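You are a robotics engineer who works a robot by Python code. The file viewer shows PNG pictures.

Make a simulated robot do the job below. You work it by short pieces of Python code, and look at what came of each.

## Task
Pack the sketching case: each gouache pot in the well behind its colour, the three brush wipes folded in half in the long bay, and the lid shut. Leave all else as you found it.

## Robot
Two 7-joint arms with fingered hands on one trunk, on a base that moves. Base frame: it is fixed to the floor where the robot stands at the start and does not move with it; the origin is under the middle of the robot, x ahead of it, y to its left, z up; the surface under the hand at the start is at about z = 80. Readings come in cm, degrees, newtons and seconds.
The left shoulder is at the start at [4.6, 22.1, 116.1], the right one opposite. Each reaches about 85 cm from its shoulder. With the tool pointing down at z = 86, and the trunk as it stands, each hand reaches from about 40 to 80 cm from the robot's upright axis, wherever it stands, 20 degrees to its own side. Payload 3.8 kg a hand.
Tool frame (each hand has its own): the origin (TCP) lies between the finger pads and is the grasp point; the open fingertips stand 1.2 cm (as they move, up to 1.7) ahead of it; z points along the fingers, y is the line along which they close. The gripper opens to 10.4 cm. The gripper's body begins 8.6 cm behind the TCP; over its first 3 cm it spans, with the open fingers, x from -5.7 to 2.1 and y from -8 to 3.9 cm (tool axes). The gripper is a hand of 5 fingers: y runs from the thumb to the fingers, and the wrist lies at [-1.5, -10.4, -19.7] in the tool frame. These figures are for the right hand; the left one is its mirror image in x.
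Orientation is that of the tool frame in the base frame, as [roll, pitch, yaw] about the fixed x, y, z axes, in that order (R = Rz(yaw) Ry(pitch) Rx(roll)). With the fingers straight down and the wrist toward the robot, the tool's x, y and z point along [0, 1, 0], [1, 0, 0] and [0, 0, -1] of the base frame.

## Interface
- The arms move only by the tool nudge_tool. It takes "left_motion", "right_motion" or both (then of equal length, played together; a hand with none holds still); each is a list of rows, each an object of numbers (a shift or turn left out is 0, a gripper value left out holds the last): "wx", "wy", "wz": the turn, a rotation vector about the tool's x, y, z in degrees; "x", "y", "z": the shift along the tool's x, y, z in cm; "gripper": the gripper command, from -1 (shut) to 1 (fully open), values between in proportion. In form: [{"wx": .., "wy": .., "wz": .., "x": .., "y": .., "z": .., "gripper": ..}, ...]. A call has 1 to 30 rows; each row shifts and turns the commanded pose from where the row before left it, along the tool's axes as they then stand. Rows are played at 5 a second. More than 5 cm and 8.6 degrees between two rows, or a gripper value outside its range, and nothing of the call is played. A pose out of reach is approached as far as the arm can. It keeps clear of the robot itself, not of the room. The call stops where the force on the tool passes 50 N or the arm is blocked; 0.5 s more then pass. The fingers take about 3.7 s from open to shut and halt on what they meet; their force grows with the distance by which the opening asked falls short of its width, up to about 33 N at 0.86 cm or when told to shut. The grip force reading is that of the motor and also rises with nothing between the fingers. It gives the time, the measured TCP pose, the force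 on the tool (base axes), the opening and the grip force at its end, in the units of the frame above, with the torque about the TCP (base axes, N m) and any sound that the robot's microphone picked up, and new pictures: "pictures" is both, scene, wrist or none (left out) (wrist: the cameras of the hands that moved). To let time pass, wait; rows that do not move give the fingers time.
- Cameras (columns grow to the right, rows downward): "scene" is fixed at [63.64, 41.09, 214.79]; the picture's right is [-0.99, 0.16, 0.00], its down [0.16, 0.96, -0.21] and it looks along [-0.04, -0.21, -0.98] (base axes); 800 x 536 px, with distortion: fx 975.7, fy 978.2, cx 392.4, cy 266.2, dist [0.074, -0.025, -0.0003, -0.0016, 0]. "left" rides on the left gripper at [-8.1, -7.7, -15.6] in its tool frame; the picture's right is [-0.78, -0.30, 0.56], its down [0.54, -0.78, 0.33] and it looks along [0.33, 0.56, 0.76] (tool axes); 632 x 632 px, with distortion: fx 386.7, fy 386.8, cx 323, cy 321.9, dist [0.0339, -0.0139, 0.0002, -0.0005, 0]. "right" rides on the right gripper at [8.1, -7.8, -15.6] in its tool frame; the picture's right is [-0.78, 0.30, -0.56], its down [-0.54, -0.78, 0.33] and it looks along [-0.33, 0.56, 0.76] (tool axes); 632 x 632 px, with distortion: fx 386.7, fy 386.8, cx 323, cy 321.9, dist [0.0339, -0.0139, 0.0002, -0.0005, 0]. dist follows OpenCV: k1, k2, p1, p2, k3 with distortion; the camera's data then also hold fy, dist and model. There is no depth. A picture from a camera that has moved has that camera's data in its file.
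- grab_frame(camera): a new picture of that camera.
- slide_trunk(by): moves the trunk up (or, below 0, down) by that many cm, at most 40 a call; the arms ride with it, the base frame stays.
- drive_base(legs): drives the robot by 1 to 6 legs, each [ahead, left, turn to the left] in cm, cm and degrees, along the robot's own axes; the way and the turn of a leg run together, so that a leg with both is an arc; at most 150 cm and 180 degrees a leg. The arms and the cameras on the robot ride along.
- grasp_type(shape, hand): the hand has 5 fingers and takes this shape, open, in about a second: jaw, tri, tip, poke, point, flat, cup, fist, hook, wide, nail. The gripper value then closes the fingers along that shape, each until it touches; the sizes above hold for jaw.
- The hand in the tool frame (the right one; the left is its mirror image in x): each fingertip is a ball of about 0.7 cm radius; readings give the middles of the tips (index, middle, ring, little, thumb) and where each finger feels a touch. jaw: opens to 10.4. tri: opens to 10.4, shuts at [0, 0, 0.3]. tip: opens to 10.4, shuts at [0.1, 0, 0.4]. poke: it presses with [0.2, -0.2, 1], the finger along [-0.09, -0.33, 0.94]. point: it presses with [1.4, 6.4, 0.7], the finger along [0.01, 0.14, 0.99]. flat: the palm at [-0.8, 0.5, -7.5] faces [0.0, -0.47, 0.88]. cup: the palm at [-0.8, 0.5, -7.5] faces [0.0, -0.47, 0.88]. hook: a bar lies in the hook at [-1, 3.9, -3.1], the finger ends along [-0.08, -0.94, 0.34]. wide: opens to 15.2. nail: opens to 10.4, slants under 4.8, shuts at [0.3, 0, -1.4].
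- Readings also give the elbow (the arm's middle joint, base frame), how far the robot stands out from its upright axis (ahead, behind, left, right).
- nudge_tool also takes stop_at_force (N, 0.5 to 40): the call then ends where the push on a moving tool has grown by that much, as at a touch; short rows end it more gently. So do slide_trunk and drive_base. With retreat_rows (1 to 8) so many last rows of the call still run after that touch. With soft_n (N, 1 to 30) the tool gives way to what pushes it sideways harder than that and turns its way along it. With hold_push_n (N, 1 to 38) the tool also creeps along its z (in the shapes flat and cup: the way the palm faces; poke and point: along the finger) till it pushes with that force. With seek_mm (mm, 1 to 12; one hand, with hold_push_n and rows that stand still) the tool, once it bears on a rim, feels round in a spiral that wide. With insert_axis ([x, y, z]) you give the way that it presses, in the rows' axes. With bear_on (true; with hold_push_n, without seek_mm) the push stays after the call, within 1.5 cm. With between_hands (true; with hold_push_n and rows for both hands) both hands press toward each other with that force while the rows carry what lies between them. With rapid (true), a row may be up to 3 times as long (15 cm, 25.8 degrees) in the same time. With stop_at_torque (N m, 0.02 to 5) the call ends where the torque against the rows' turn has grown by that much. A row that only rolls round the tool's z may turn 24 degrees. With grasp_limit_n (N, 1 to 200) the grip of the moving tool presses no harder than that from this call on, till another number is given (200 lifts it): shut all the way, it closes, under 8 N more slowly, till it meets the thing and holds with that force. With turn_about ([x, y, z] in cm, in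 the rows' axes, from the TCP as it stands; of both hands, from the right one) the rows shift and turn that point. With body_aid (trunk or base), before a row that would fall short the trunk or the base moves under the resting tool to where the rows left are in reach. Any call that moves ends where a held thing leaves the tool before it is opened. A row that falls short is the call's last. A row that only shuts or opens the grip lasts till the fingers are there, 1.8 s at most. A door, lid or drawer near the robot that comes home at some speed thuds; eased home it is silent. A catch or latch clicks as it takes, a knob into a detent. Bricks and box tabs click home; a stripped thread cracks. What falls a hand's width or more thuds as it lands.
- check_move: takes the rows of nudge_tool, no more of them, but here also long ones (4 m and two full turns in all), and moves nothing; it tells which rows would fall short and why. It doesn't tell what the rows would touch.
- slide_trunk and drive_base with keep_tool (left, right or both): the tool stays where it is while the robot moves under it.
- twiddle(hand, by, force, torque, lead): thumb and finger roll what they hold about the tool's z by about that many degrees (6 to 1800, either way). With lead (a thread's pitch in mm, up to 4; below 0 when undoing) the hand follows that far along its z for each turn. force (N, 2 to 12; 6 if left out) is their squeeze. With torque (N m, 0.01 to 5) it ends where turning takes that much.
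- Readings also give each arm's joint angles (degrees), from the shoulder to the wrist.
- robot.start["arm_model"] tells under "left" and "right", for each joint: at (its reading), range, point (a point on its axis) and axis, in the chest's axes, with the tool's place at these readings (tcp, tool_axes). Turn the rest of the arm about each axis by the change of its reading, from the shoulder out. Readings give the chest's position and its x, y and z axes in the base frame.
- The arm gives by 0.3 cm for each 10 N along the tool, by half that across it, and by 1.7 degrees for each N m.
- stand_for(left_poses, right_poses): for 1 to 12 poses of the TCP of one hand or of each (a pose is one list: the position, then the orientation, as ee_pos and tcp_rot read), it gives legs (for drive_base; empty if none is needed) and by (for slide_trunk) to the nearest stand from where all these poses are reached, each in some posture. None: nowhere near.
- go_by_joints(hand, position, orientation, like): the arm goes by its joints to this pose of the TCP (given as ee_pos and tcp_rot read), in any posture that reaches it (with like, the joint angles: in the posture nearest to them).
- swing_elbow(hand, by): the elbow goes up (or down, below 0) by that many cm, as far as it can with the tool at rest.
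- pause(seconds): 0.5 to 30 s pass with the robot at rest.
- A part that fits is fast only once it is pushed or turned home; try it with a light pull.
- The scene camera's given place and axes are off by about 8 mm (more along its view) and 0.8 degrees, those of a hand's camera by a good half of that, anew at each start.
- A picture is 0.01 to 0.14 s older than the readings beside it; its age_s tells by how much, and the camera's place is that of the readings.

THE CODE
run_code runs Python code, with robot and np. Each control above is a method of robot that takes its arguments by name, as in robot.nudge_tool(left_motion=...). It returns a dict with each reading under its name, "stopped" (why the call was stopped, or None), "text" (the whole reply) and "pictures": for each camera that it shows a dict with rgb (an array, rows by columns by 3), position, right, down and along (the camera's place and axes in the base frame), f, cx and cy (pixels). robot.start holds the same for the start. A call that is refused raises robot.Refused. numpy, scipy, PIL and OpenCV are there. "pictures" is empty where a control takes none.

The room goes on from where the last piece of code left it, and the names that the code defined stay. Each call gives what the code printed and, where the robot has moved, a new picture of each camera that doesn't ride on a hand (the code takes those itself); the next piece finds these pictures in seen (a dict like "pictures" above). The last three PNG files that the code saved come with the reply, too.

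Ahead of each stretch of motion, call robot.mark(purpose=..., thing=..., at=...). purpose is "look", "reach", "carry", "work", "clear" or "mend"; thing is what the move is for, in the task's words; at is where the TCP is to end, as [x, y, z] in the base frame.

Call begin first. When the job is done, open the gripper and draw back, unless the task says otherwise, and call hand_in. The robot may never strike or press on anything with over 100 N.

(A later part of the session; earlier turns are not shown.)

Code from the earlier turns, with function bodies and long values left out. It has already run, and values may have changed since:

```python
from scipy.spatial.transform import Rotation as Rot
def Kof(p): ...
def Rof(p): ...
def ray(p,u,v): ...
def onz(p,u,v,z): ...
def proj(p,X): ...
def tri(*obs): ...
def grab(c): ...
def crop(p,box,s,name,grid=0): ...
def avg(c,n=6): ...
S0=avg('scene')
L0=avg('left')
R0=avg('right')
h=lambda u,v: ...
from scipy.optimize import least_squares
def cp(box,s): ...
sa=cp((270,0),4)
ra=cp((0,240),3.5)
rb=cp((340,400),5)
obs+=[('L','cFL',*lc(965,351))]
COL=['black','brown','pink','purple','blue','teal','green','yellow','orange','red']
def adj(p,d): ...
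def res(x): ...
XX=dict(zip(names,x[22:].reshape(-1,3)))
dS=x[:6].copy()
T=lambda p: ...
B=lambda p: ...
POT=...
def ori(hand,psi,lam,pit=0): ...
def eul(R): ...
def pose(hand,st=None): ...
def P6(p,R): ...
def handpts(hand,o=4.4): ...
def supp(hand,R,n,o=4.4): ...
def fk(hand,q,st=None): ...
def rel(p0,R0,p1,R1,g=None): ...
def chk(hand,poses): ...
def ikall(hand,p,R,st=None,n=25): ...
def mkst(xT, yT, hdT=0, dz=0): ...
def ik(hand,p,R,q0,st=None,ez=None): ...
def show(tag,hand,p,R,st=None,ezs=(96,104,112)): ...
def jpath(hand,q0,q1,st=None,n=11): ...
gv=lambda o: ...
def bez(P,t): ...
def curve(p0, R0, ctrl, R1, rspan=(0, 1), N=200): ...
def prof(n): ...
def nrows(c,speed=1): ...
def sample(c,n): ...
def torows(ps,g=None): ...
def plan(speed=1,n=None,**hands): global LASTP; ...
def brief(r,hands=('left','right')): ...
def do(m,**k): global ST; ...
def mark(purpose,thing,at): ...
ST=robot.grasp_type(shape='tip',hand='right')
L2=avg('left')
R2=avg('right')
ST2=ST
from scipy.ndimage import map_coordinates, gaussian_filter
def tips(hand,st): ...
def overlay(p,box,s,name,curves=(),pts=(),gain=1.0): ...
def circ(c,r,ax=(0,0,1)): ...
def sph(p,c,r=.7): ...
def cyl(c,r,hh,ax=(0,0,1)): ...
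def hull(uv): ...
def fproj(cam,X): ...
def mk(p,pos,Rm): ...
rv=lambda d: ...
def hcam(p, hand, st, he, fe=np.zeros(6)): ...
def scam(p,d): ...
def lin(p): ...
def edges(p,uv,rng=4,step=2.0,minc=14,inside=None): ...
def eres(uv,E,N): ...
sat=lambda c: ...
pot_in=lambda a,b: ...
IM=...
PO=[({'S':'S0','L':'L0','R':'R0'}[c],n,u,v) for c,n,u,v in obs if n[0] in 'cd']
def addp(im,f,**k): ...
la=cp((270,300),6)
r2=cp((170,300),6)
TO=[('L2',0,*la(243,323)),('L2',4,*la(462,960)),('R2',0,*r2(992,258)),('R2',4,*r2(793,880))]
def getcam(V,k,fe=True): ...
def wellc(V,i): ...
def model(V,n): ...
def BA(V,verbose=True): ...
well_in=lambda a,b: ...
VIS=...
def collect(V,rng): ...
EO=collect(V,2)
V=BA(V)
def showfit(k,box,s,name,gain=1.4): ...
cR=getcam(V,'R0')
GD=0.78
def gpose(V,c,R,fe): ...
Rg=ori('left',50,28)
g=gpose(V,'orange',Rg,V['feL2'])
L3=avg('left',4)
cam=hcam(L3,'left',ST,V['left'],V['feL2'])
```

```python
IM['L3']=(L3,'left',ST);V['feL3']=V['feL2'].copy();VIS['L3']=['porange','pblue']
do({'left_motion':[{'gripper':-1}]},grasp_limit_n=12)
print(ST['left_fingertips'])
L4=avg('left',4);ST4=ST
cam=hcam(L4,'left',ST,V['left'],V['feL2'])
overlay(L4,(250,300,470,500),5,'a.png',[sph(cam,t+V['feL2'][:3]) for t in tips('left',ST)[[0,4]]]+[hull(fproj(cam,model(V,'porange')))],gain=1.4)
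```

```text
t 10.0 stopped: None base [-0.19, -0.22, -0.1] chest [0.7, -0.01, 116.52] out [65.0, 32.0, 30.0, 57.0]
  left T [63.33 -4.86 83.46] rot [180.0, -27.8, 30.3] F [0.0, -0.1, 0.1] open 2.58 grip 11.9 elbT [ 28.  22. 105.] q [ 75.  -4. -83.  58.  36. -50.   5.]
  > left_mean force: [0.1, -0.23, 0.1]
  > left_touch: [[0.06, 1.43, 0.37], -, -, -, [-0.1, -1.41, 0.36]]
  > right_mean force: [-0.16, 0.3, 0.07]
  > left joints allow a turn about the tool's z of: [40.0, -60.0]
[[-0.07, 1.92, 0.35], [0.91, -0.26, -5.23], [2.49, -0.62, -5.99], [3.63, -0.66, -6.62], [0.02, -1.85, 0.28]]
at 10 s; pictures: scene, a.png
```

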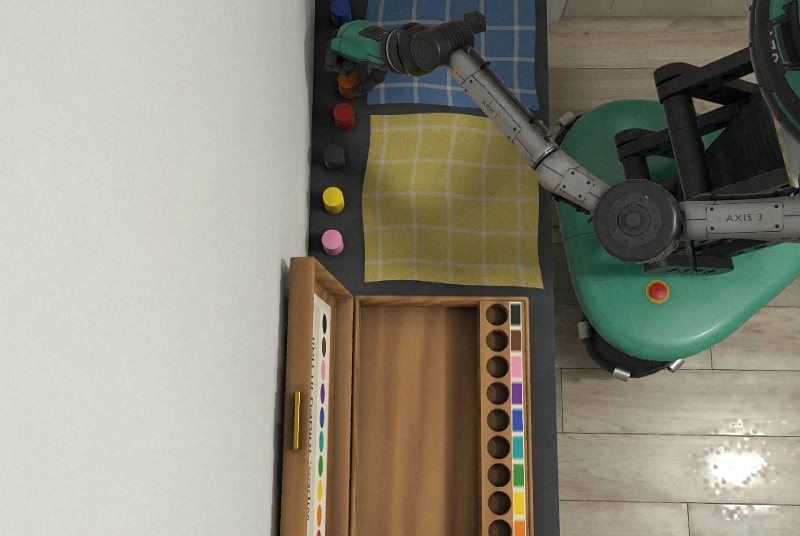

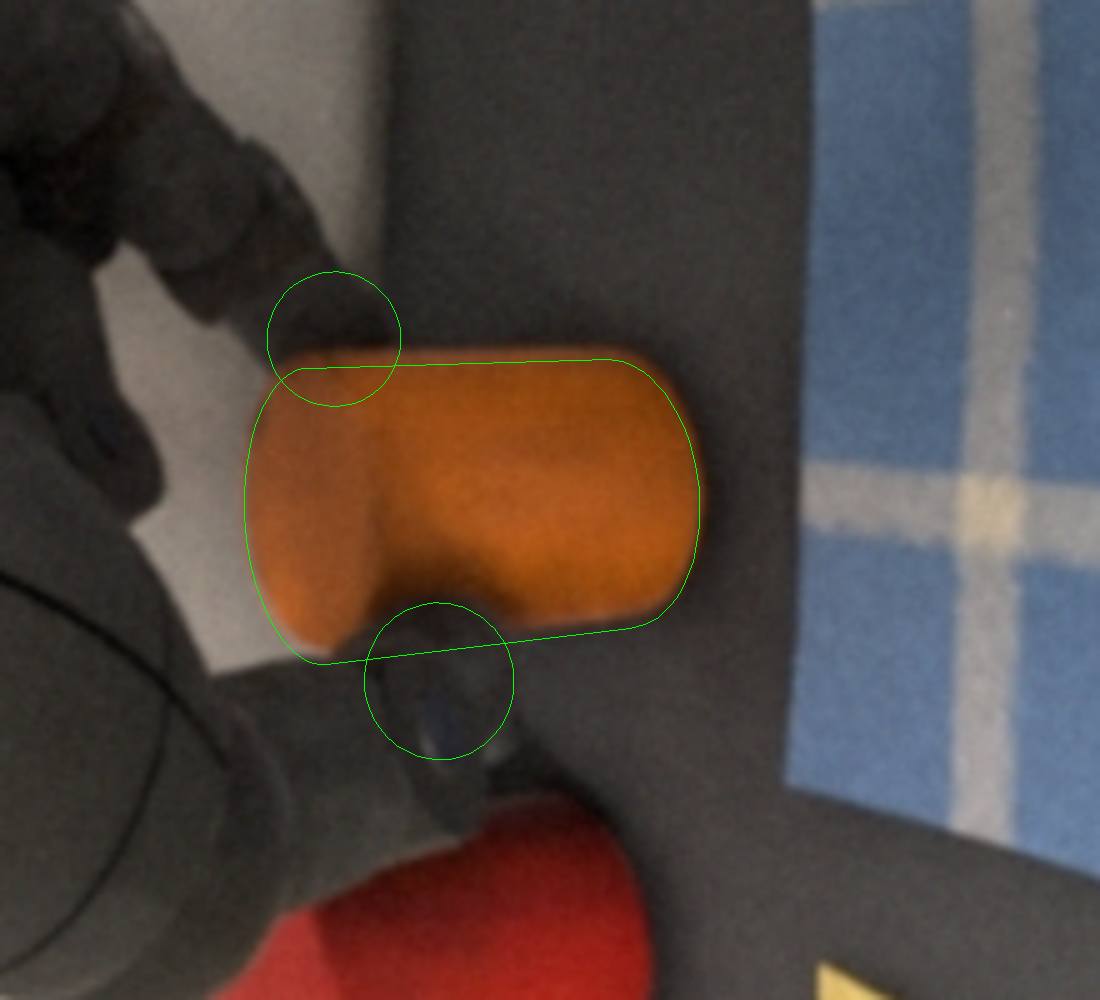

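```python
TV=lambda x,y,z:B([x,y,z])
def wpose(V,c,R,above,fe=np.zeros(3)):
    return wellc(V,COL.index(c))+[0,0,above+V['pot'][1]-GD]-fe[:3]-R@np.array([0,0,0.35])
Rw=ori('left',5,28); w=wpose(V,'orange',Rw,1.2); p0=pose('left')[0]
m=plan(left=dict(ctrl=[p0+TV(-3,0,13),w+TV(2,-10,8),w+TV(0,0,4),w],R=Rw,rspan=(0.05,0.92)))
print(np.array([T(p) for p,R in LASTP['left']]).round(1))
ck=robot.check_move(**m)['text'];print(ck)
if ck.startswith('every'):
    mark('carry','orange gouache pot',w);do(m);print(ST['left_fingertips'])
    L5=avg('left');ST5=ST
    cam=hcam(L5,'left',ST,V['left'])
    overlay(L5,(0,0,632,632),2,'a.png',[fproj(cam,model(V,'w'+c)) for c in COL[2:]])
```

```text
[[63.3 -4.9 83.5]
 [62.9 -4.6 84.9]
 [61.9 -2.9 87.3]
 [60.4  0.5 89.5]
 [58.9  4.4 91.1]
 [57.5  8.4 92.3]
 [56.1 12.5 93.1]
 [54.8 16.6 93.8]
 [53.4 20.8 94.4]
 [52.1 25.  94.7]
 [50.8 29.2 95. ]
 [49.6 33.4 95.1]
 [48.3 37.7 95.1]
 [47.1 41.9 94.9]
 [45.9 46.1 94.6]
 [44.8 50.4 94. ]
 [43.7 54.5 92.8]
 [43.1 57.  91.3]
 [42.9 57.6 89.9]]
every row is in reach
left fingertips at the last pose, as now bent (base frame): [[53.7, 49.2, 89.5], [51.0, 48.1, 94.8], [51.0, 49.2, 96.3], [51.2, 49.8, 97.3], [50.2, 50.1, 89.5]]
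t 14.3 stopped: None base [-0.19, -0.22, -0.1] chest [0.67, -0.01, 116.56] out [56.0, 32.0, 57.0, 57.0]
  left T [42.82 57.56 89.78] rot [179.9, -27.9, 75.4] F [0.1, 0.0, -0.2] open 2.55 grip 11.9 elbT [ -0.  52. 115.] q [ 67.  88. -72. 105.  51. -44.  11.]
  > left_touch: [[-0.08, 1.45, 0.45], -, -, -, [-0.07, -1.29, 0.29]]
  > left joints allow a turn about the tool's z of: [170.0, -160.0]
[[-0.07, 1.92, 0.35], [0.87, -0.24, -5.92], [2.53, -0.42, -6.63], [3.68, -0.64, -7.12], [0.02, -1.85, 0.28]]
at 14 s; pictures: scene, a.png
```

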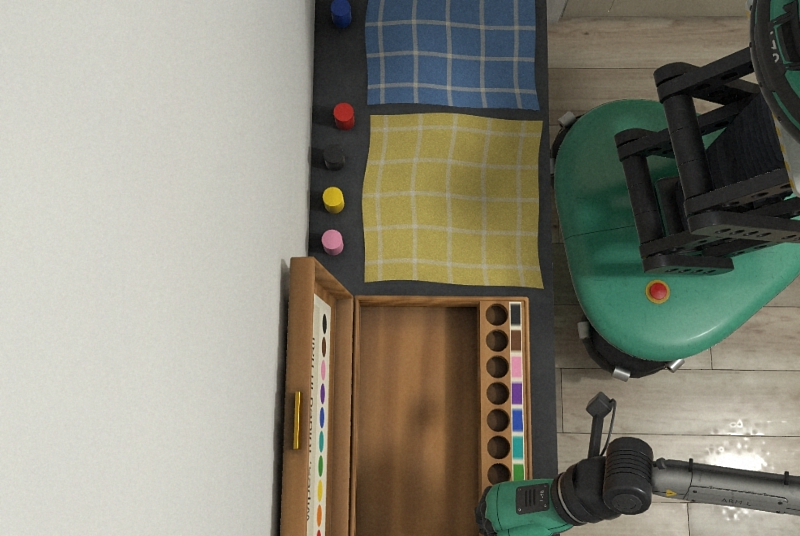

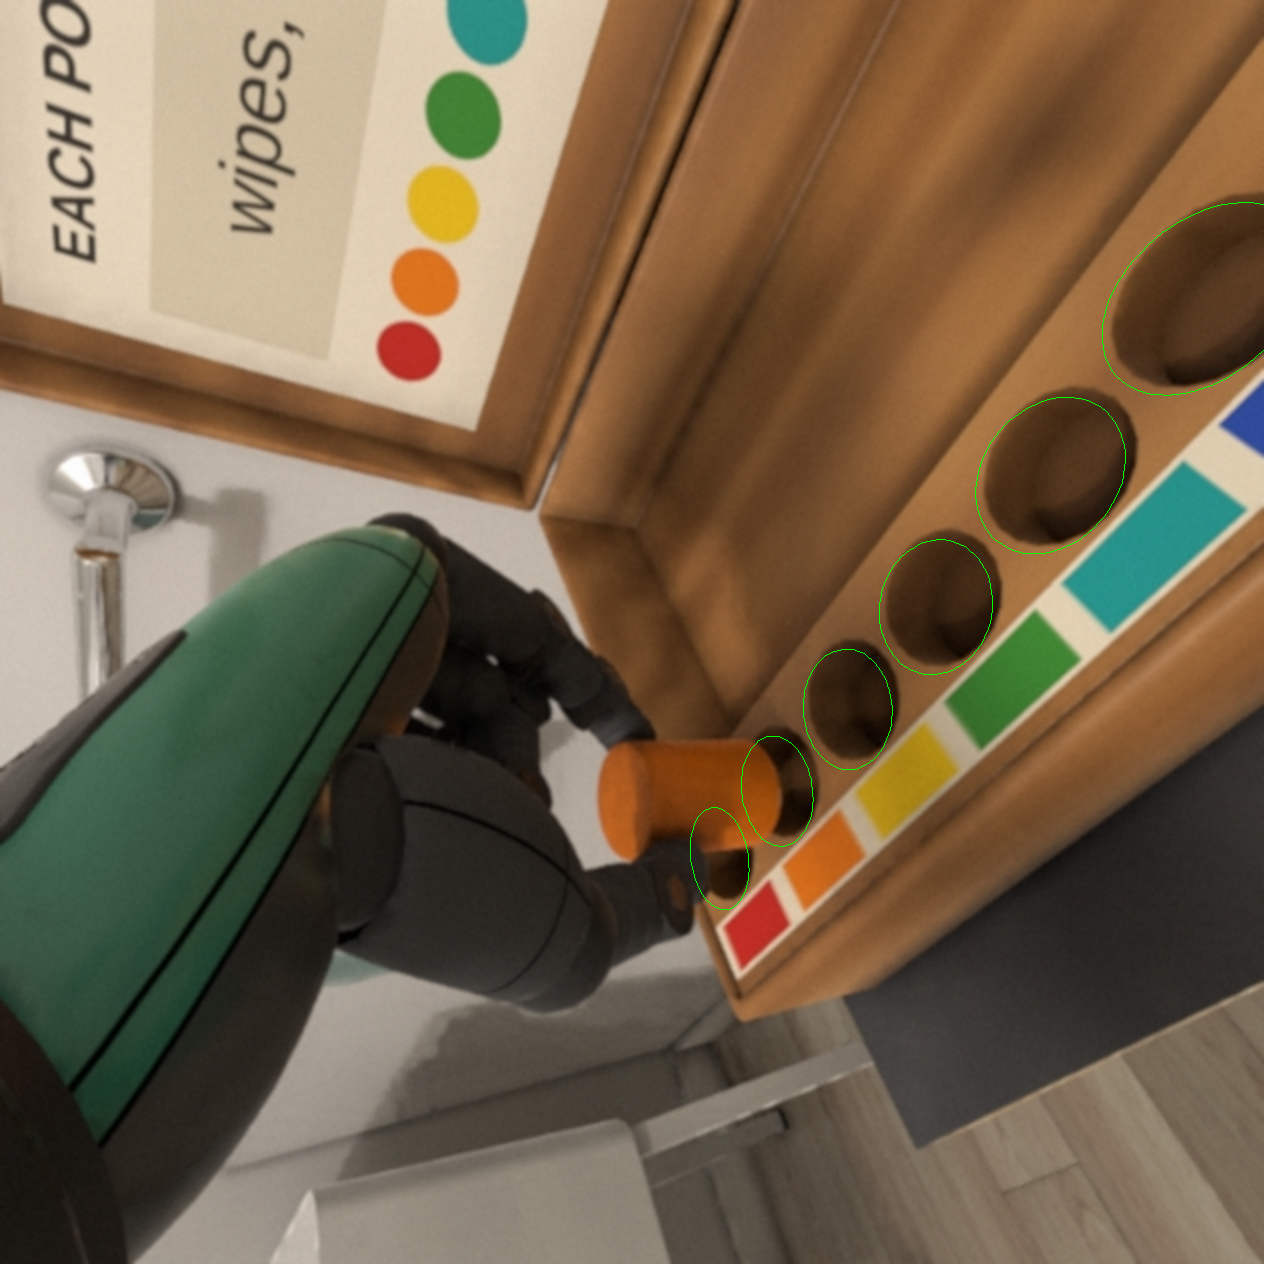

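```python
IM['L5']=(L5,'left',ST5);V['feL5']=np.zeros(6);VIS['L5']=['wblue','wteal','wgreen','wyellow']
for n,a in dict(green=(464,115),yellow=(443,204),orange=(425,282)).items(): PO.append(('L5','d'+n,*h(*a)))
def fitfe(p,hand,st,ns,fe0=np.zeros(6),rngs=(7,3,2),ins=None,prior=.25):
    fe=np.array(fe0,float)
    for rg in rngs:
        cam=hcam(p,hand,st,V[hand],fe);ee=[]
        for n in ns:
            E,N=edges(p,fproj(cam,model(V,n)),rg,2.0,10,(well_in if n[0]=='w' else pot_in))
            if len(E)>6: ee.append((model(V,n),E,N))
        def f(x):
            cam=hcam(p,hand,st,V[hand],x)
            return np.concatenate([eres(fproj(cam,M),E,N)/(0.3*np.sqrt(len(E)/8)) for M,E,N in ee]+[(x-np.r_[fe0[:3],0,0,0])/prior])
        s=least_squares(f,fe,loss='soft_l1',f_scale=0.7);fe=s.x
    return fe,ee,float(np.sqrt(np.mean(s.fun**2)))
V['feL5'],ee,rms=fitfe(L5,'left',ST5,VIS['L5']);print(V['feL5'],rms)
EO=collect(V,2);V=BA(V)
def fitheld(p,hand,st,fe,inside,rngs=(5,3,2),minc=10):
    cam=hcam(p,hand,st,V[hand],fe);tp=tips(hand,st);pp,R=pose(hand,st)
    mid=(tp[0]+tp[4])/2+fe[:3];H=V['pot'][1];tw=tp[4]+fe[:3]
    thumb=fproj(cam,tw)[0];idx=fproj(cam,tp[0]+fe[:3])[0]
    def geo(x):
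        ax=rv(np.r_[x[3:5],0])@np.array([0,0,1.]);return mid+x[:3]-ax*(H-GD),ax
    x=np.zeros(5)
    for rg in rngs:
        b,ax=geo(x);E,N=edges(p,fproj(cam,cyl(b,V['pot'][0],H,ax)),rg,1.5,minc,inside)
        k=np.linalg.norm(E-thumb,axis=1)>24;E,N=E[k],N[k]
        def f(x):
            b,ax=geo(x);return np.r_[eres(fproj(cam,cyl(b,V['pot'][0],H,ax)),E,N)/(0.3*np.sqrt(len(E)/8)),x[:2]/0.1,x[2]/0.2,x[3:]/1.5]
        s=least_squares(f,x,loss='soft_l1',f_scale=0.7);x=s.x
    b,ax=geo(x);return b,ax,x,E,cam
dom=lambda a,b:sat(a)>0.2 and np.linalg.norm(a-b)>20
b,ax,x,E,cam=fitheld(L5,'left',ST5,V['feL5'],dom)
print('x',x,'bottom-well',T(b-wellc(V,8)),'axis',T(ax))
overlay(L5,(280,300,480,480),6,'a.png',[fproj(cam,model(V,'w'+c)) for c in COL[5:]]+[hull(fproj(cam,cyl(b,*V['pot'],ax)))],E,gain=1.4)
```

```text
[-0.11  0.22  0.15 -0.05  0.77  0.57] 0.38333642589833344
rms 0.38010692936898816
scene [ 0.14  0.49  0.33 -0.07 -0.37  0.06] +- [0.3  0.26 0.33 0.1  0.13 0.13]
left [ 0.14 -0.23 -0.07  0.2   0.34  0.21] +- [0.07 0.08 0.14 0.18 0.16 0.14]
right [-0.28  0.36 -0.01 -0.16  0.64 -0.15] +- [0.08 0.09 0.15 0.18 0.2  0.18]
zt [80.23] +- [0.16]
zc [80.09] +- [0.17]
zd [92.05] +- [0.15]
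pot [1.41 3.67] +- [0.01 0.02]
well [42.86 29.71 -0.4   3.49 85.37  1.5 ] +- [0.12 0.12 0.14 0.01 0.17 0.01]
feL0 [ 0.02 -0.26  0.09  0.22 -0.06 -0.65] +- [0.14 0.15 0.14 0.17 0.17 0.16]
feR0 [ 0.09 -0.08 -0.02 -0.08 -0.05 -0.02] +- [0.13 0.12 0.13 0.18 0.19 0.16]
feL2 [ 0.05  0.17 -0.05 -0.02  0.13 -0.04] +- [0.11 0.12 0.11 0.14 0.19 0.15]
feR2 [-0.16 -0.22 -0.12 -0.23  0.2  -0.04] +- [0.15 0.15 0.13 0.21 0.21 0.17]
ppink [65.36 18.99] +- [0.15 0.11]
pyellow [65.35 12.84] +- [0.15 0.11]
pblack [65.35  6.54] +- [0.15 0.11]
pred [64.03  0.32] +- [0.15 0.11]
porange [63.44 -4.53] +- [0.15 0.12]
pblue [ 64.66 -15.74] +- [0.16 0.13]
pteal [ 64.4  -25.71] +- [0.17 0.15]
ppurple [ 64.45 -32.32] +- [0.18 0.17]
pbrown [ 63.05 -38.92] +- [0.18 0.19]
pgreen [ 63.86 -48.6 ] +- [0.2  0.24]
feL3 [ 0.07  0.17 -0.03  0.01  0.09  0.04] +- [0.12 0.12 0.11 0.16 0.23 0.2 ]
feL5 [-0.12  0.11  0.1  -0.11 -0.07  0.3 ] +- [0.13 0.14 0.11 0.16 0.17 0.16]
x [-0.05 -0.1   0.06 -0.09 -1.43] bottom-well [-0.27  0.    1.38] axis [-0.02 -0.    1.  ]
at 14 s; pictures: a.png
```

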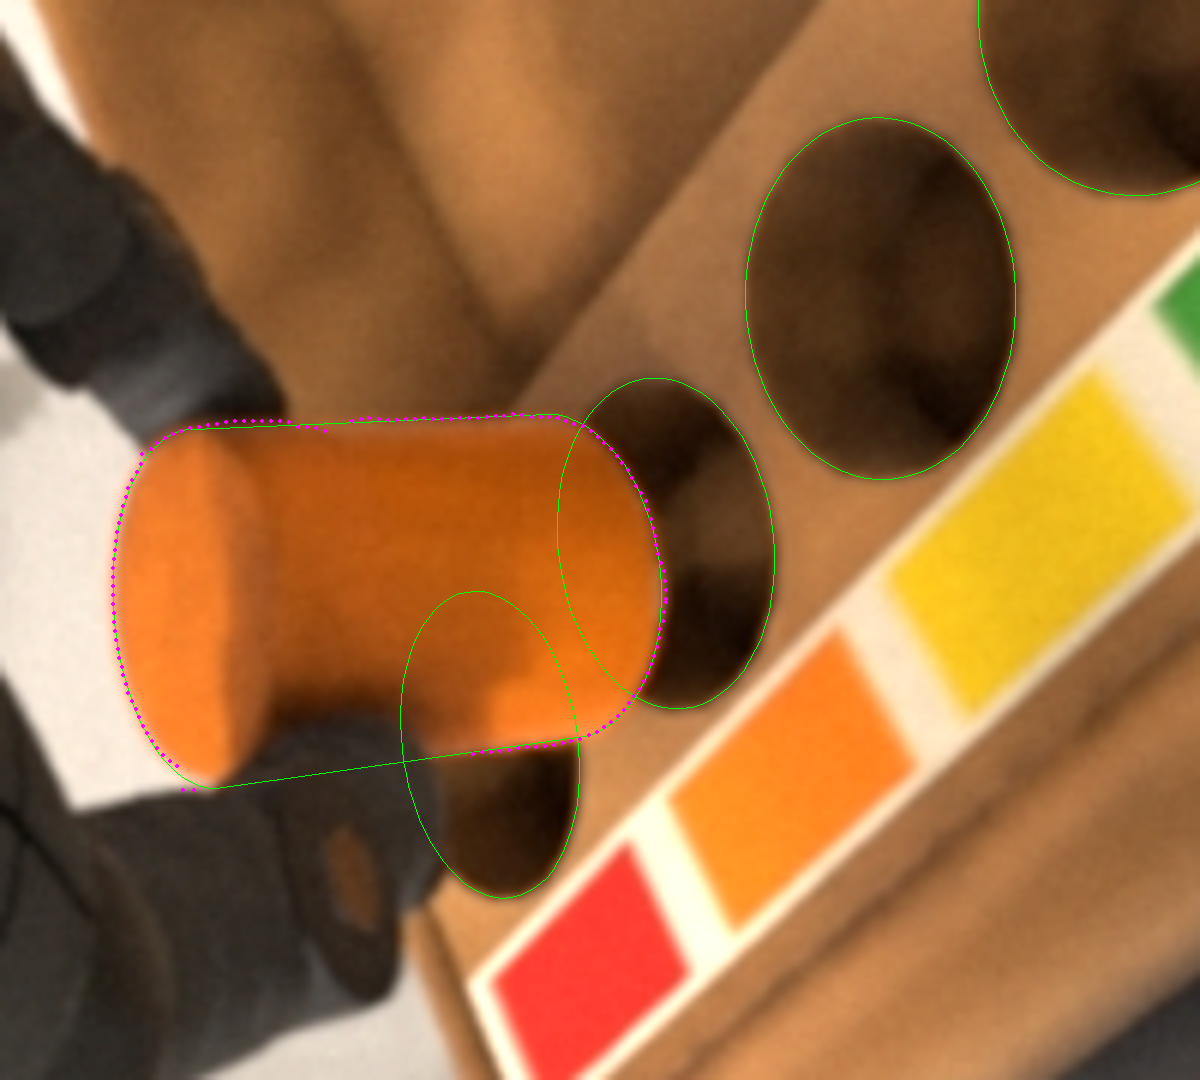

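```python
def line(hand,pts,R=None,g=None):
    p,R0=pose(hand);ps=[(p,R0)]+[(np.array(q,float),R0 if R is None else R) for q in pts];return {hand+'_motion':torows(ps,g)}
def insert(hand,c,b,depth=2.4,f=4):
    p,R=pose(hand);d=wellc(V,COL.index(c))-b;top=p+d
    zs=[0.55*-d[2],0.15]+list(np.arange(-0.3,-depth-.01,-0.45))
    mark('carry',c+' gouache pot',top-[0,0,2])
    do(line(hand,[top+[0,0,z] for z in zs]),stop_at_force=f)
    print('went',T(pose(hand)[0]-top));return top
top=insert('left','orange',b)
L6=avg('left',3);crop(L6,(280,300,480,480),6,'a.png')
```

```text
t 16.5 stopped: stopped in row 7 (left hand): the force on the tool changed by as much as was asked; the commanded pose now lies on the row's line, as far along as the tool got base [-0.19, -0.22, -0.1] chest [0.66, -0.03, 116.56] out [56.0, 32.0, 57.0, 57.0]
  left T [43.2  57.53 86.85] rot [179.8, -27.9, 75.4] F [0.5, -0.2, 1.3] open 2.58 grip 12.2 elbT [  0.  52. 114.] q [ 64.  86. -74. 103.  46. -41.  15.]
  > left_touch: [[0.02, 1.47, 0.44], -, -, -, [-0.04, -1.27, 0.32]]
  > left joints allow a turn about the tool's z of: [170.0, -160.0]
  > stopped in row 7 (left hand): the force on the tool changed by as much as was asked; the commanded pose now lies on the row's line, as far along as the tool got
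went [ 0.11 -0.02 -1.55]
at 16 s; pictures: scene, a.png
```

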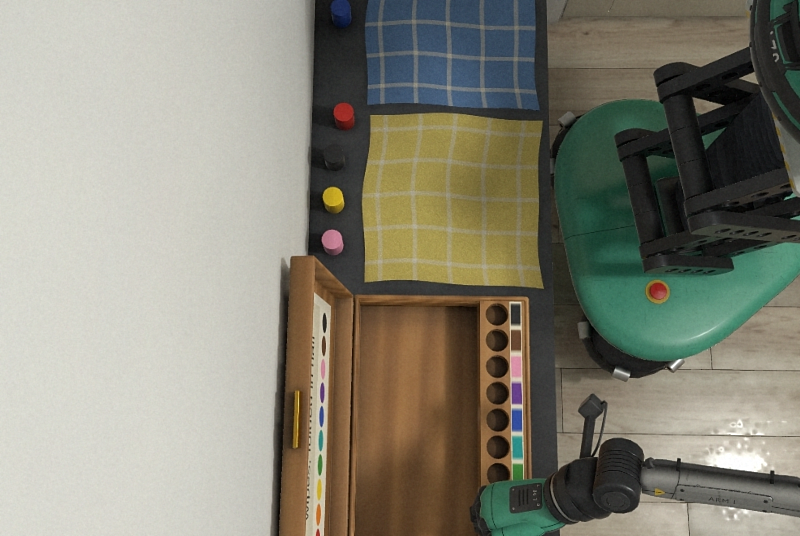

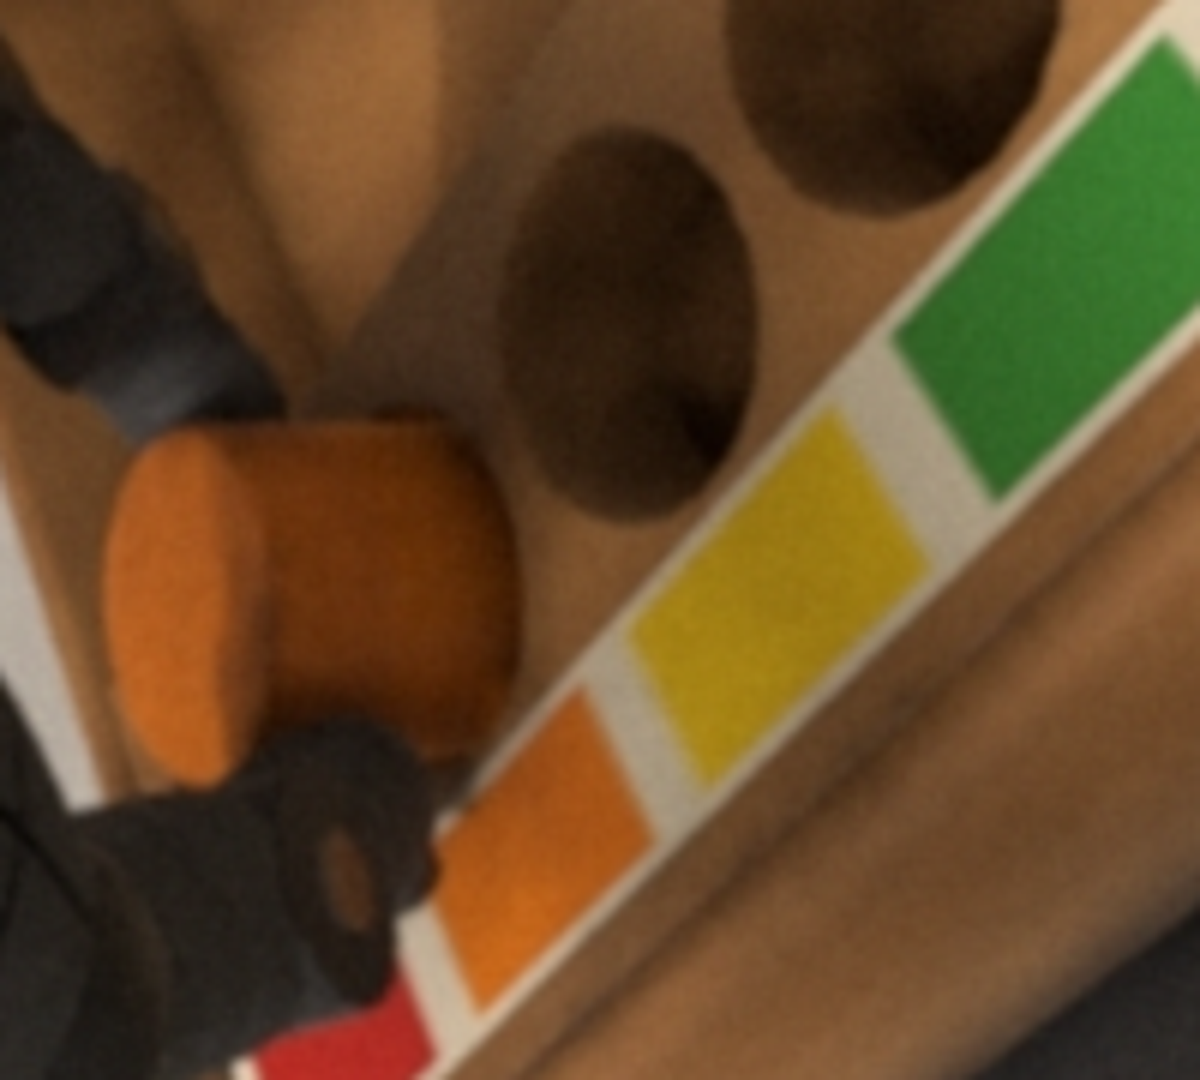

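```python
rr=robot.grab_frame(camera='left');print([k for k in rr.keys()])
for p,st in [(L2,ST2),(L3,IM['L3'][2]),(L4,ST4),(L5,ST5),(L6,ST)]:
    pp,R=pose('left',st);print(R.T@(p['position']-pp))
S6=avg('scene')
def wellshift(S,idx):
    out=[]
    cam=scam(S,V['scene'])
    for i in idx:
        M=circ(wellc(V,i),V['well'][5]);E,N=edges(S,fproj(cam,M),3,2,12,well_in)
        s=least_squares(lambda x:eres(fproj(cam,M+B([*x,0])),E,N),[0,0],loss='soft_l1',f_scale=.3);out.append(s.x)
    return np.array(out)
print(wellshift(S0,range(5)).T,wellshift(S6,range(5)).T)
def goto_pot(hand,c,Rg,fe,op=4.4,lift=11,pre=None):
    g=gpose(V,c,Rg,fe);p0=pose(hand)[0]
    m=plan(**{hand:dict(ctrl=[p0+TV(0,0,lift),p0+TV(0,0,lift),g+TV(-8,0,12),g+TV(0,0,9),g+TV(0,0,5),g],R=Rg,rspan=(0.08,0.88),g=gv(op))})
    return g,m
Rg=ori('left',50,28);g,m=goto_pot('left','red',Rg,V['feL3'])
print(np.array([T(p) for p,R in LASTP['left']]).round(1))
print(robot.check_move(**m)['text'])
```

```text
['stopped', 'text', 'taken', 'pictures']
[ -8.02  -7.72 -15.64]
[ -8.05  -7.71 -15.62]
[ -8.03  -7.73 -15.64]
[ -8.05  -7.73 -15.63]
[ -8.09  -7.71 -15.65]
[[ 0.   -0.   -0.01  0.01  0.01]
 [-0.01 -0.01  0.    0.   -0.  ]] [[-0.01  0.01  0.02  0.04  0.06]
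 [-0.03 -0.04 -0.03 -0.03 -0.03]]
[[43.2 57.5 86.8]
 [43.2 57.5 88.4]
 [43.3 56.9 91.5]
 [44.2 53.5 94.1]
 [45.2 49.3 95.2]
 [46.4 45.  95.6]
 [47.6 40.7 95.7]
 [48.9 36.4 95.7]
 [50.2 32.1 95.6]
 [51.5 27.8 95.3]
 [52.9 23.6 95. ]
 [54.4 19.4 94.5]
 [56.  15.2 93.9]
 [57.6 11.1 93.2]
 [59.4  7.1 92.2]
 [61.3  3.4 90.8]
 [63.3  0.5 88. ]
 [63.9  0.  85. ]
 [63.9 -0.  83.4]]
every row is in reach
left fingertips at the last pose, as now bent (base frame): [[64.1, -12.2, 83.1], [61.2, -11.5, 89.0], [62.0, -10.7, 90.4], [62.6, -10.2, 91.4], [62.2, -9.0, 83.1]]
at 16 s; pictures: scene
```

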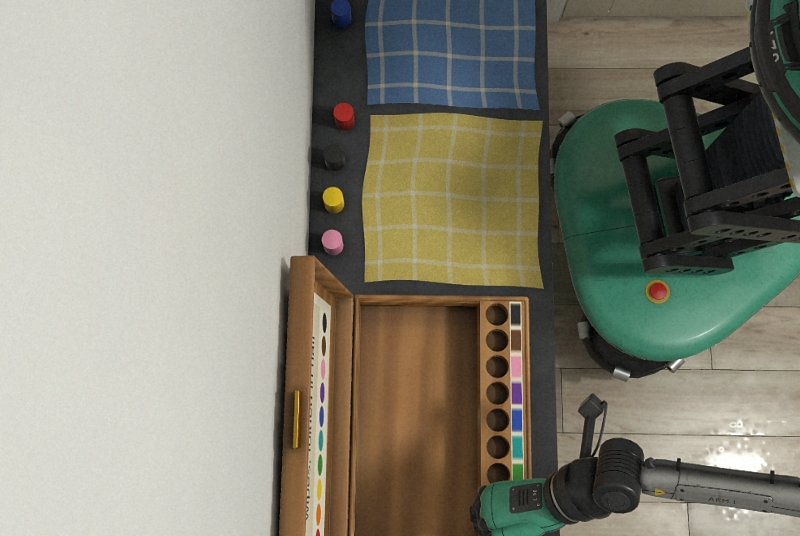

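```python
def release(hand,c,op=4.2):
    mark('clear',c+' gouache pot',pose(hand)[0]+[0,0,6])
    do({hand+'_motion':[{'gripper':gv(op)}]})
def lookpot(hand,c,ns=None,fe0=np.zeros(6),name='a.png'):
    p=avg(hand,4);fe,ee,rms=fitfe(p,hand,ST,ns or ['p'+c],fe0)
    pp,R=pose(hand);cam=hcam(p,hand,ST,V[hand],fe)
    tp=tips(hand,ST);off=B([*V['p'+c],V['zt'][0]+V['pot'][1]-GD])-((tp[0]+tp[4])/2+fe[:3])
    print('fe',fe,'rms %.2f'%rms,'pot - pinch: T',T(off),'tool',R.T@off)
    overlay(p,(220,280,480,520) if hand=='left' else (150,280,410,520),4,name,[sph(cam,t+fe[:3]) for t in tp[[0,4]]]+[hull(fproj(cam,model(V,'p'+c)))],[e for M,E,N in ee for e in E],gain=1.5)
    return p,fe,off
release('left','orange')
g,m=goto_pot('left','red',Rg,V['feL3'])
mark('reach','red gouache pot',g);do(m);print('err',T(pose('left')[0]-g))
p,feP,off=lookpot('left','red',['pred','pblue'],V['feL3'])
```

```text
t 18.0 stopped: None base [-0.19, -0.22, -0.1] chest [0.67, -0.01, 116.56] out [57.0, 32.0, 57.0, 57.0]
  left T [43.12 57.54 86.8 ] rot [179.9, -27.9, 75.4] F [0.2, -0.2, -0.2] open 4.28 grip 0.0 elbT [  0.  52. 114.] q [ 64.  86. -74. 103.  46. -41.  15.]
  > left_mean force: [0.28, -0.24, 0.44]
  > right_mean force: [-0.04, 0.32, -0.06]
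  > left joints allow a turn about the tool's z of: [170.0, -160.0]
t 22.8 stopped: None base [-0.19, -0.22, -0.1] chest [0.67, -0.02, 116.58] out [67.0, 32.0, 30.0, 57.0]
  left T [64.05  0.08 83.47] rot [179.9, -27.8, 30.6] F [0.1, -0.2, 0.0] open 4.45 grip 0.1 elbT [ 28.  26. 105.] q [ 74.   3. -80.  63.  37. -50.   1.]
  > left joints allow a turn about the tool's z of: [40.0, -80.0]
err [0.15 0.08 0.03]
fe [ 0.04  0.19 -0.    0.01  0.1   0.11] rms 0.38 pot - pinch: T [-0.12 -0.04 -0.  ] tool [-0.11 -0.04 -0.05]
at 23 s; pictures: scene, a.png
```

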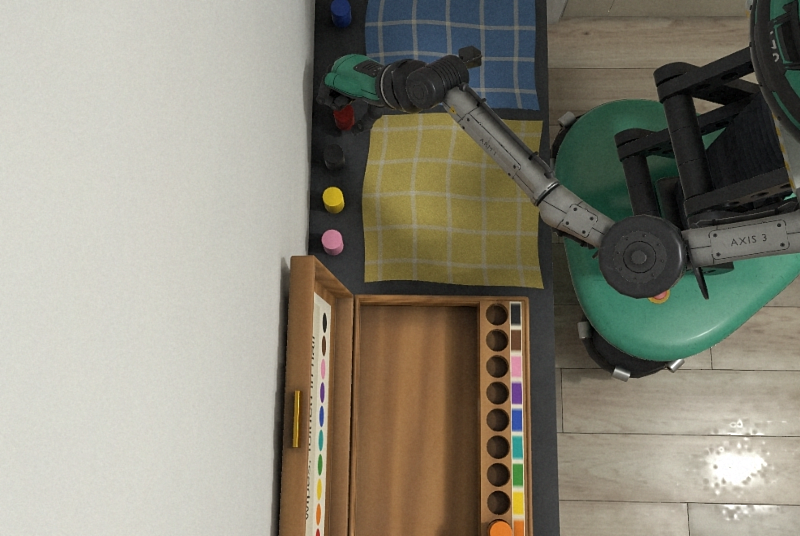

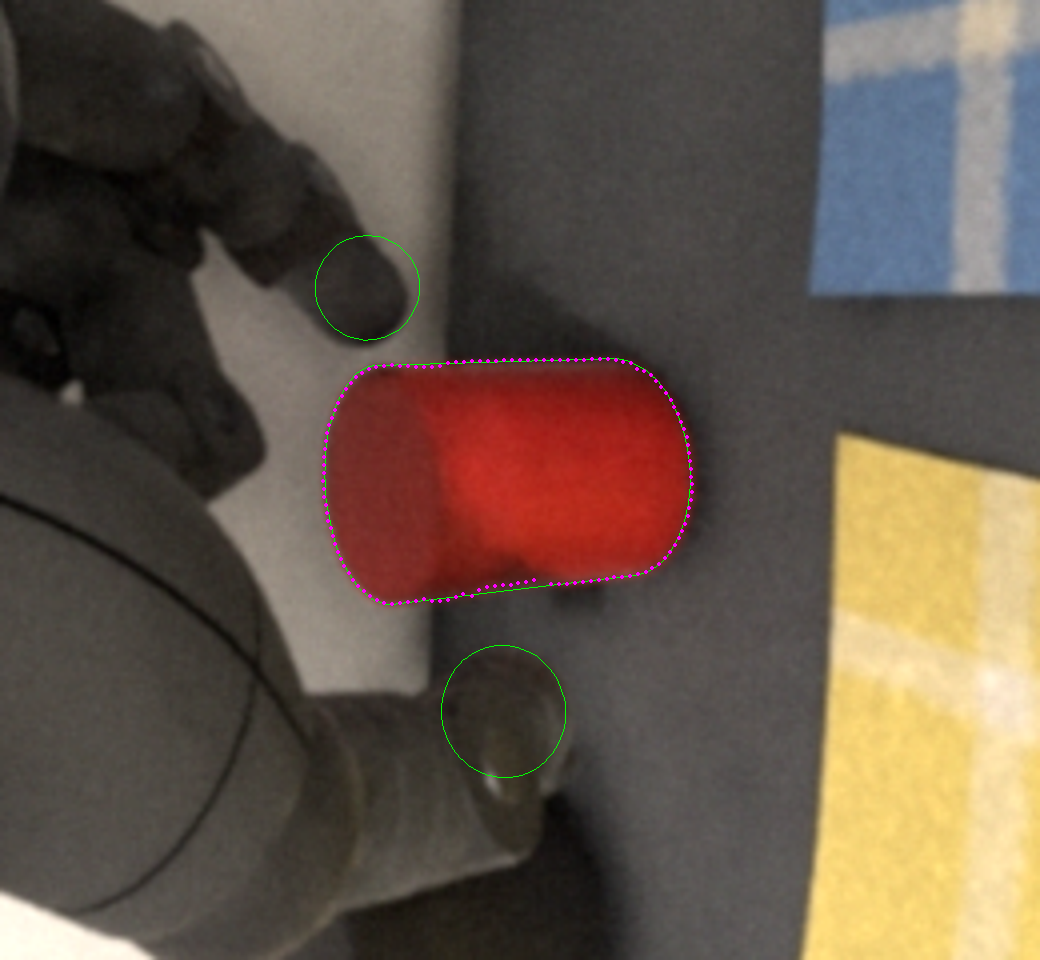

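```python
DONE=['orange']
def grip(hand):
    do({hand+'_motion':[{'gripper':-1}]},grasp_limit_n=12)
    return 2.3<ST[hand+'_opening']<2.9
def carry(hand,c,Rw,fe,above=2.0,go=True):
    w=wpose(V,c,Rw,above,fe);p0=pose(hand)[0]
    m=plan(**{hand:dict(ctrl=[p0+TV(-1,0,9),p0+TV(-7,0,13),w+TV(4,-8,7),w+TV(0,0,7),w+TV(0,0,4),w],R=Rw,rspan=(0.07,0.9))})
    P=np.array([T(p) for p,R in LASTP[hand]]);print(P[:4].round(1).tolist(),P[-4:].round(1).tolist())
    ck=robot.check_move(**m)['text']
    if not ck.startswith('every') or not go: print(ck);return False
    mark('carry',c+' gouache pot',w);do(m);return ST['stopped'] is None
def lookwell(hand,c,fe0,name='a.png',inside=dom,minc=10,ns=None):
    p=avg(hand);cam=hcam(p,hand,ST,V[hand],fe0);i=COL.index(c)
    if ns is None:
        side=range(max(i-5,0),i) if hand=='left' else range(i+1,min(i+6,10))
        ns=['w'+COL[j] for j in side if COL[j] not in DONE]
    fe,ee,rms=fitfe(p,hand,ST,ns,fe0)
    b,ax,x,E,cam=fitheld(p,hand,ST,fe,inside,minc=minc)
    print('fe',fe,'rms %.2f'%rms,[len(e[1]) for e in ee],'held x',x,'bottom-well',T(b-wellc(V,i)))
    overlay(p,(270,160,600,490) if hand=='left' else (40,160,370,490),3.6,name,[fproj(cam,model(V,n)) for n in ns+['w'+c]]+[hull(fproj(cam,cyl(b,*V['pot'],ax)))],list(E)+[e for M,E2,N in ee for e in E2],gain=1.4)
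    return p,fe,b
if grip('left') and carry('left','red',ori('left',5,28),V['feL5']):
    p,feW,b=lookwell('left','red',V['feL5'])
```

```text
t 24.5 stopped: None base [-0.19, -0.22, -0.1] chest [0.67, -0.03, 116.58] out [67.0, 32.0, 30.0, 57.0]
  left T [64.05  0.07 83.47] rot [179.9, -27.8, 30.6] F [0.1, -0.5, -0.1] open 2.4 grip 12.0 elbT [ 28.  26. 105.] q [ 74.   3. -80.  63.  37. -50.   1.]
  > left_mean force: [0.12, -0.42, 0.01]
  > left_touch: [[-0.01, 1.42, 0.45], -, -, -, [-0.02, -1.45, 0.26]]
  > right_mean force: [-0.1, 0.31, -0.2]
  > left joints allow a turn about the tool's z of: [40.0, -80.0]
[[64.1, 0.1, 83.5], [63.8, 0.1, 85.0], [62.8, 0.8, 87.9], [61.0, 3.7, 90.8]] [[45.0, 55.0, 95.6], [43.8, 59.1, 94.5], [43.2, 60.8, 92.1], [43.2, 60.9, 90.5]]
t 28.7 stopped: None base [-0.19, -0.22, -0.1] chest [0.65, -0.01, 116.64] out [57.0, 32.0, 57.0, 57.0]
  left T [43.25 60.97 90.63] rot [-180.0, -28.3, 75.1] F [0.2, -0.2, -0.4] open 2.27 grip 12.0 elbT [ -0.  52. 115.] q [ 61.  88. -65.  99.  56. -42.   3.]
  > left_touch: [[-0.11, 1.39, 0.44], -, -, -, [-0.01, -1.36, 0.26]]
  > left joints allow a turn about the tool's z of: [160.0, -170.0]
fe [-0.16  0.17  0.19 -0.09  0.16  0.45] rms 0.28 [81, 122, 99] held x [-0.02 -0.18 -0.01  0.06 -0.3 ] bottom-well [-0.02 -0.1   2.18]
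at 29 s; pictures: scene, a.png
```

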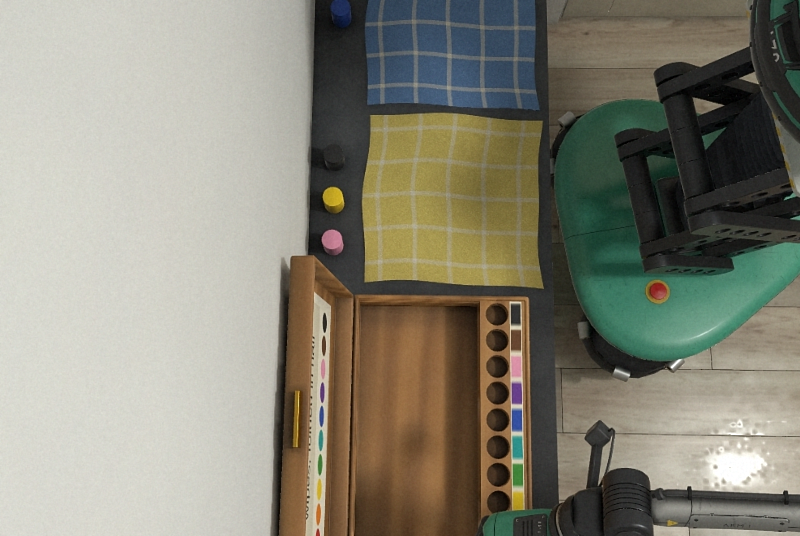

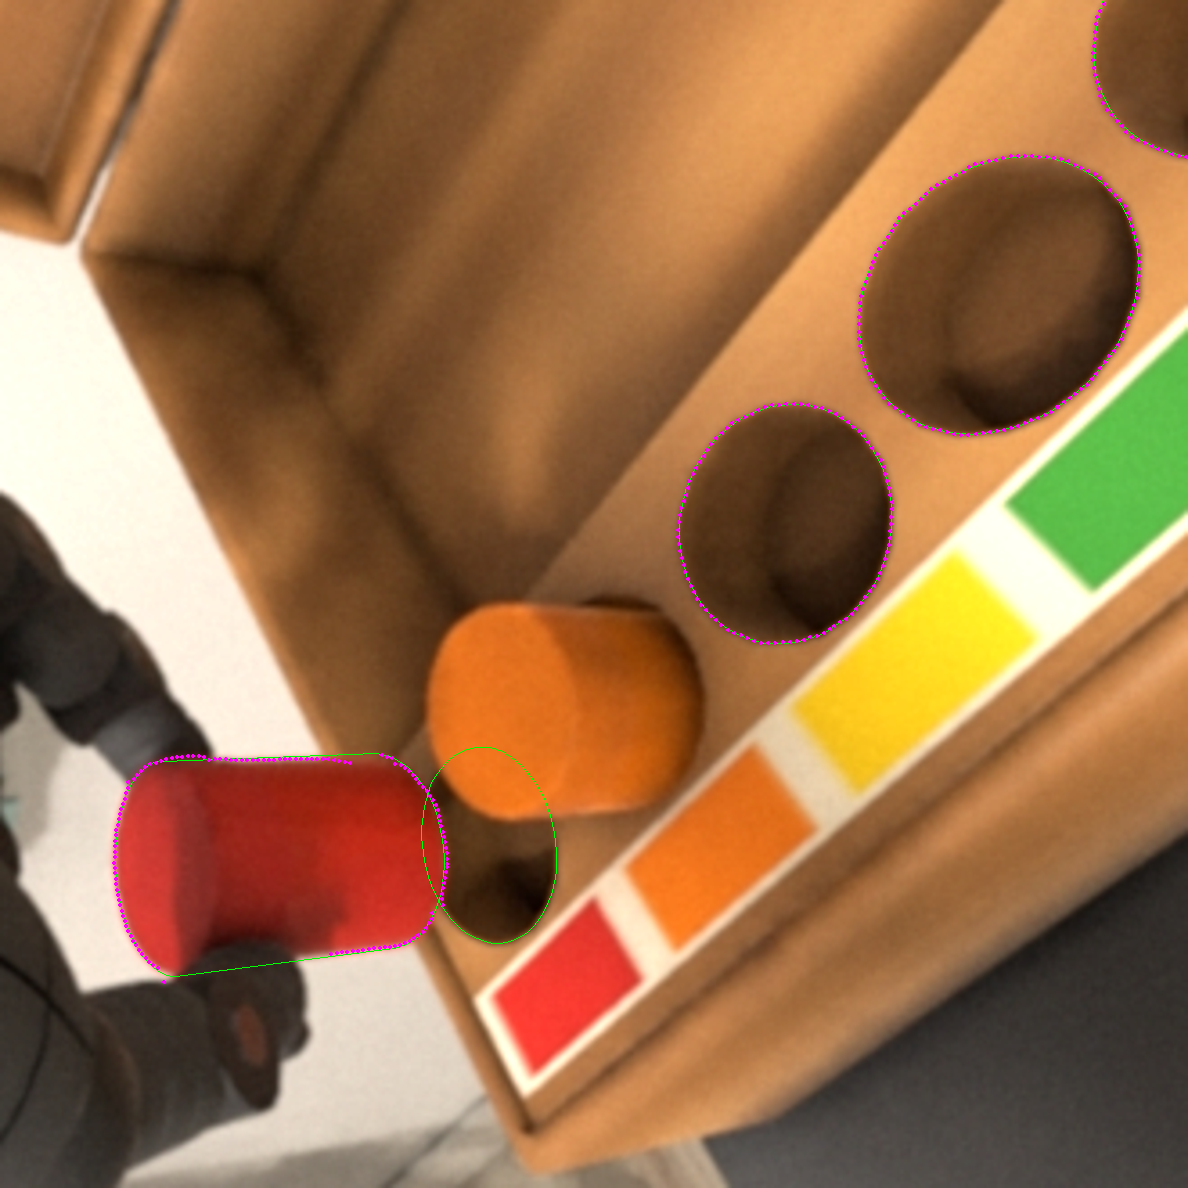

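```python
def insert(hand,c,b,depth=1.95,f=3,bias=(0,0)):
    p,R=pose(hand);d=wellc(V,COL.index(c))-b+TV(*bias,0);top=p+d
    zs=list(np.linspace(-d[2],0,int(np.ceil(-d[2]/0.5))+1)[1:])+list(np.linspace(0,-depth,6)[1:])
    mark('carry',c+' gouache pot',top-[0,0,1.5])
    do(line(hand,[top+[0,0,z] for z in zs]),stop_at_force=f)
    went=T(pose(hand)[0]-top);print('went',went)
    q=avg(hand,3);crop(q,(280,300,480,480) if hand=='left' else (160,290,360,470),4,'b.png');return went[2]<-1.2
ok=insert('left','red',b);print(ok)
```

```text
t 31.6 stopped: stopped in row 10 (left hand): the force on the tool changed by as much as was asked; the commanded pose now lies on the row's line, as far along as the tool got base [-0.19, -0.22, -0.1] chest [0.65, -0.01, 116.63] out [57.0, 32.0, 57.0, 57.0]
  left T [43.34 60.96 86.95] rot [-179.9, -28.3, 75.1] F [0.3, -0.1, -0.2] open 2.3 grip 11.6 elbT [  1.  52. 114.] q [ 58.  86. -66.  97.  52. -38.   6.]
  > left_touch: [[-0.05, 1.39, 0.41], -, -, -, [-0.09, -1.39, 0.33]]
  > left joints allow a turn about the tool's z of: [160.0, -180.0]
  > stopped in row 10 (left hand): the force on the tool changed by as much as was asked; the commanded pose now lies on the row's line, as far along as the tool got
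went [ 0.07 -0.11 -1.5 ]
True
at 32 s; pictures: scene, b.png
```

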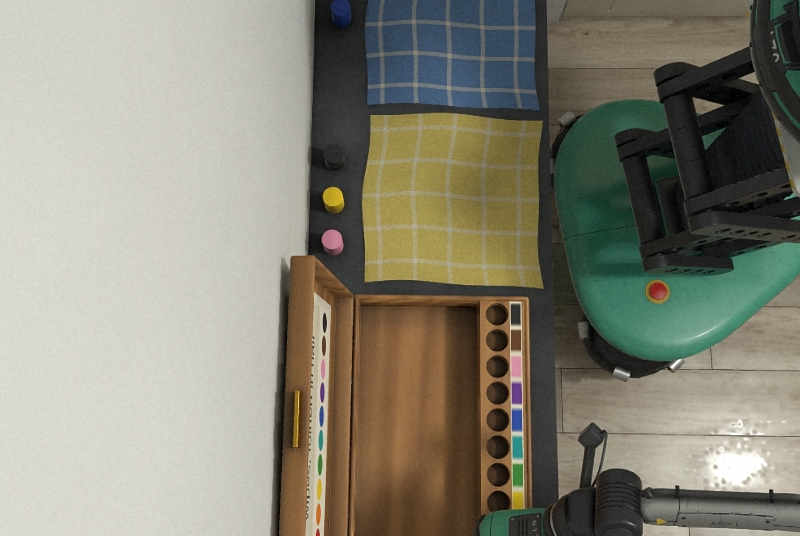

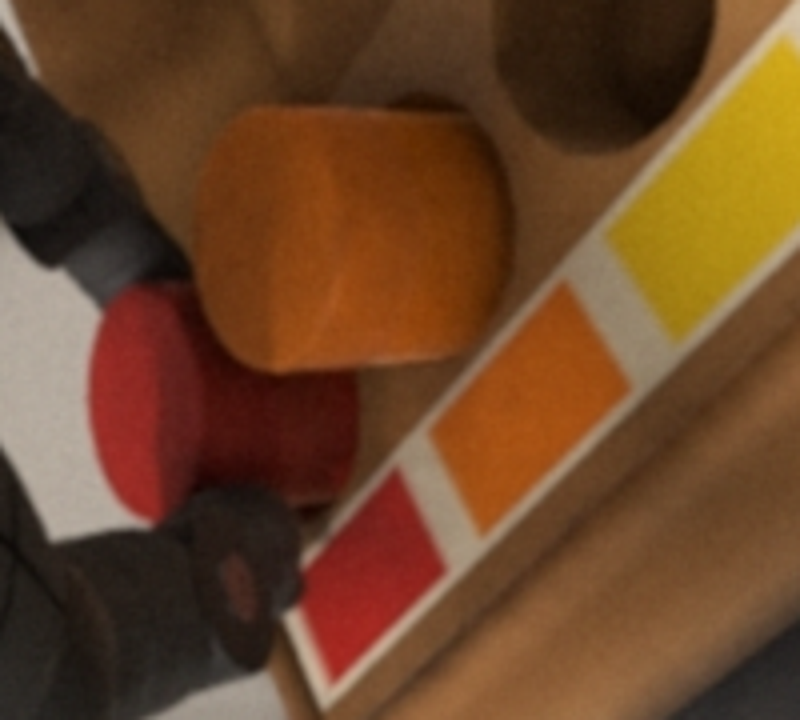

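```python
DONE.append('red')
Rg=ori('left',57,33);print(supp('left',Rg,[1,0,0]),T(onz(getcam(V,'S0'),*sa(161,750),80.2)))
g,m=goto_pot('left','black',Rg,feP);ck=robot.check_move(**m)['text'];print(ck)
if ck.startswith('every'):
    release('left','red');g,m=goto_pot('left','black',Rg,feP)
    mark('reach','black gouache pot',g);do(m);print('err',T(pose('left')[0]-g))
    p=avg('left');cam=hcam(p,'left',ST,V['left'],feP);tp=tips('left',ST)
    overlay(p,(220,280,480,520),4,'a.png',[sph(cam,t+feP[:3]) for t in tp[[0,4]]]+[hull(fproj(cam,model(V,'pblack')))],gain=2.2)
```

```text
(2.47, 0) [68.86 10.4  80.2 ]
every row is in reach
left fingertips at the last pose, as now bent (base frame): [[66.2, -6.4, 83.2], [62.9, -5.6, 88.9], [63.7, -4.9, 90.4], [64.4, -4.6, 91.5], [64.7, -3.0, 83.2]]
t 33.2 stopped: None base [-0.19, -0.22, -0.1] chest [0.65, -0.01, 116.64] out [57.0, 32.0, 57.0, 57.0]
  left T [43.35 60.97 86.95] rot [-180.0, -28.3, 75.1] F [0.2, -0.2, 0.1] open 4.17 grip 0.0 elbT [  1.  52. 114.] q [ 58.  86. -66.  97.  52. -38.   6.]
  > left_mean force: [0.19, -0.18, -0.02]
  > right_mean force: [0.43, 0.88, 0.0]
  > left joints allow a turn about the tool's z of: [160.0, -180.0]
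t 37.3 stopped: None base [-0.19, -0.22, -0.1] chest [0.67, -0.01, 116.59] out [69.0, 32.0, 33.0, 57.0]
  left T [65.24  6.17 83.47] rot [-179.9, -32.9, 23.2] F [0.2, -0.3, -0.2] open 4.3 grip 0.0 elbT [ 26.  30. 103.] q [ 70.  13. -75.  69.  38. -45. -14.]
  > left joints allow a turn about the tool's z of: [50.0, -100.0]
err [ 0.03 -0.04  0.07]
at 37 s; pictures: scene, a.png
```

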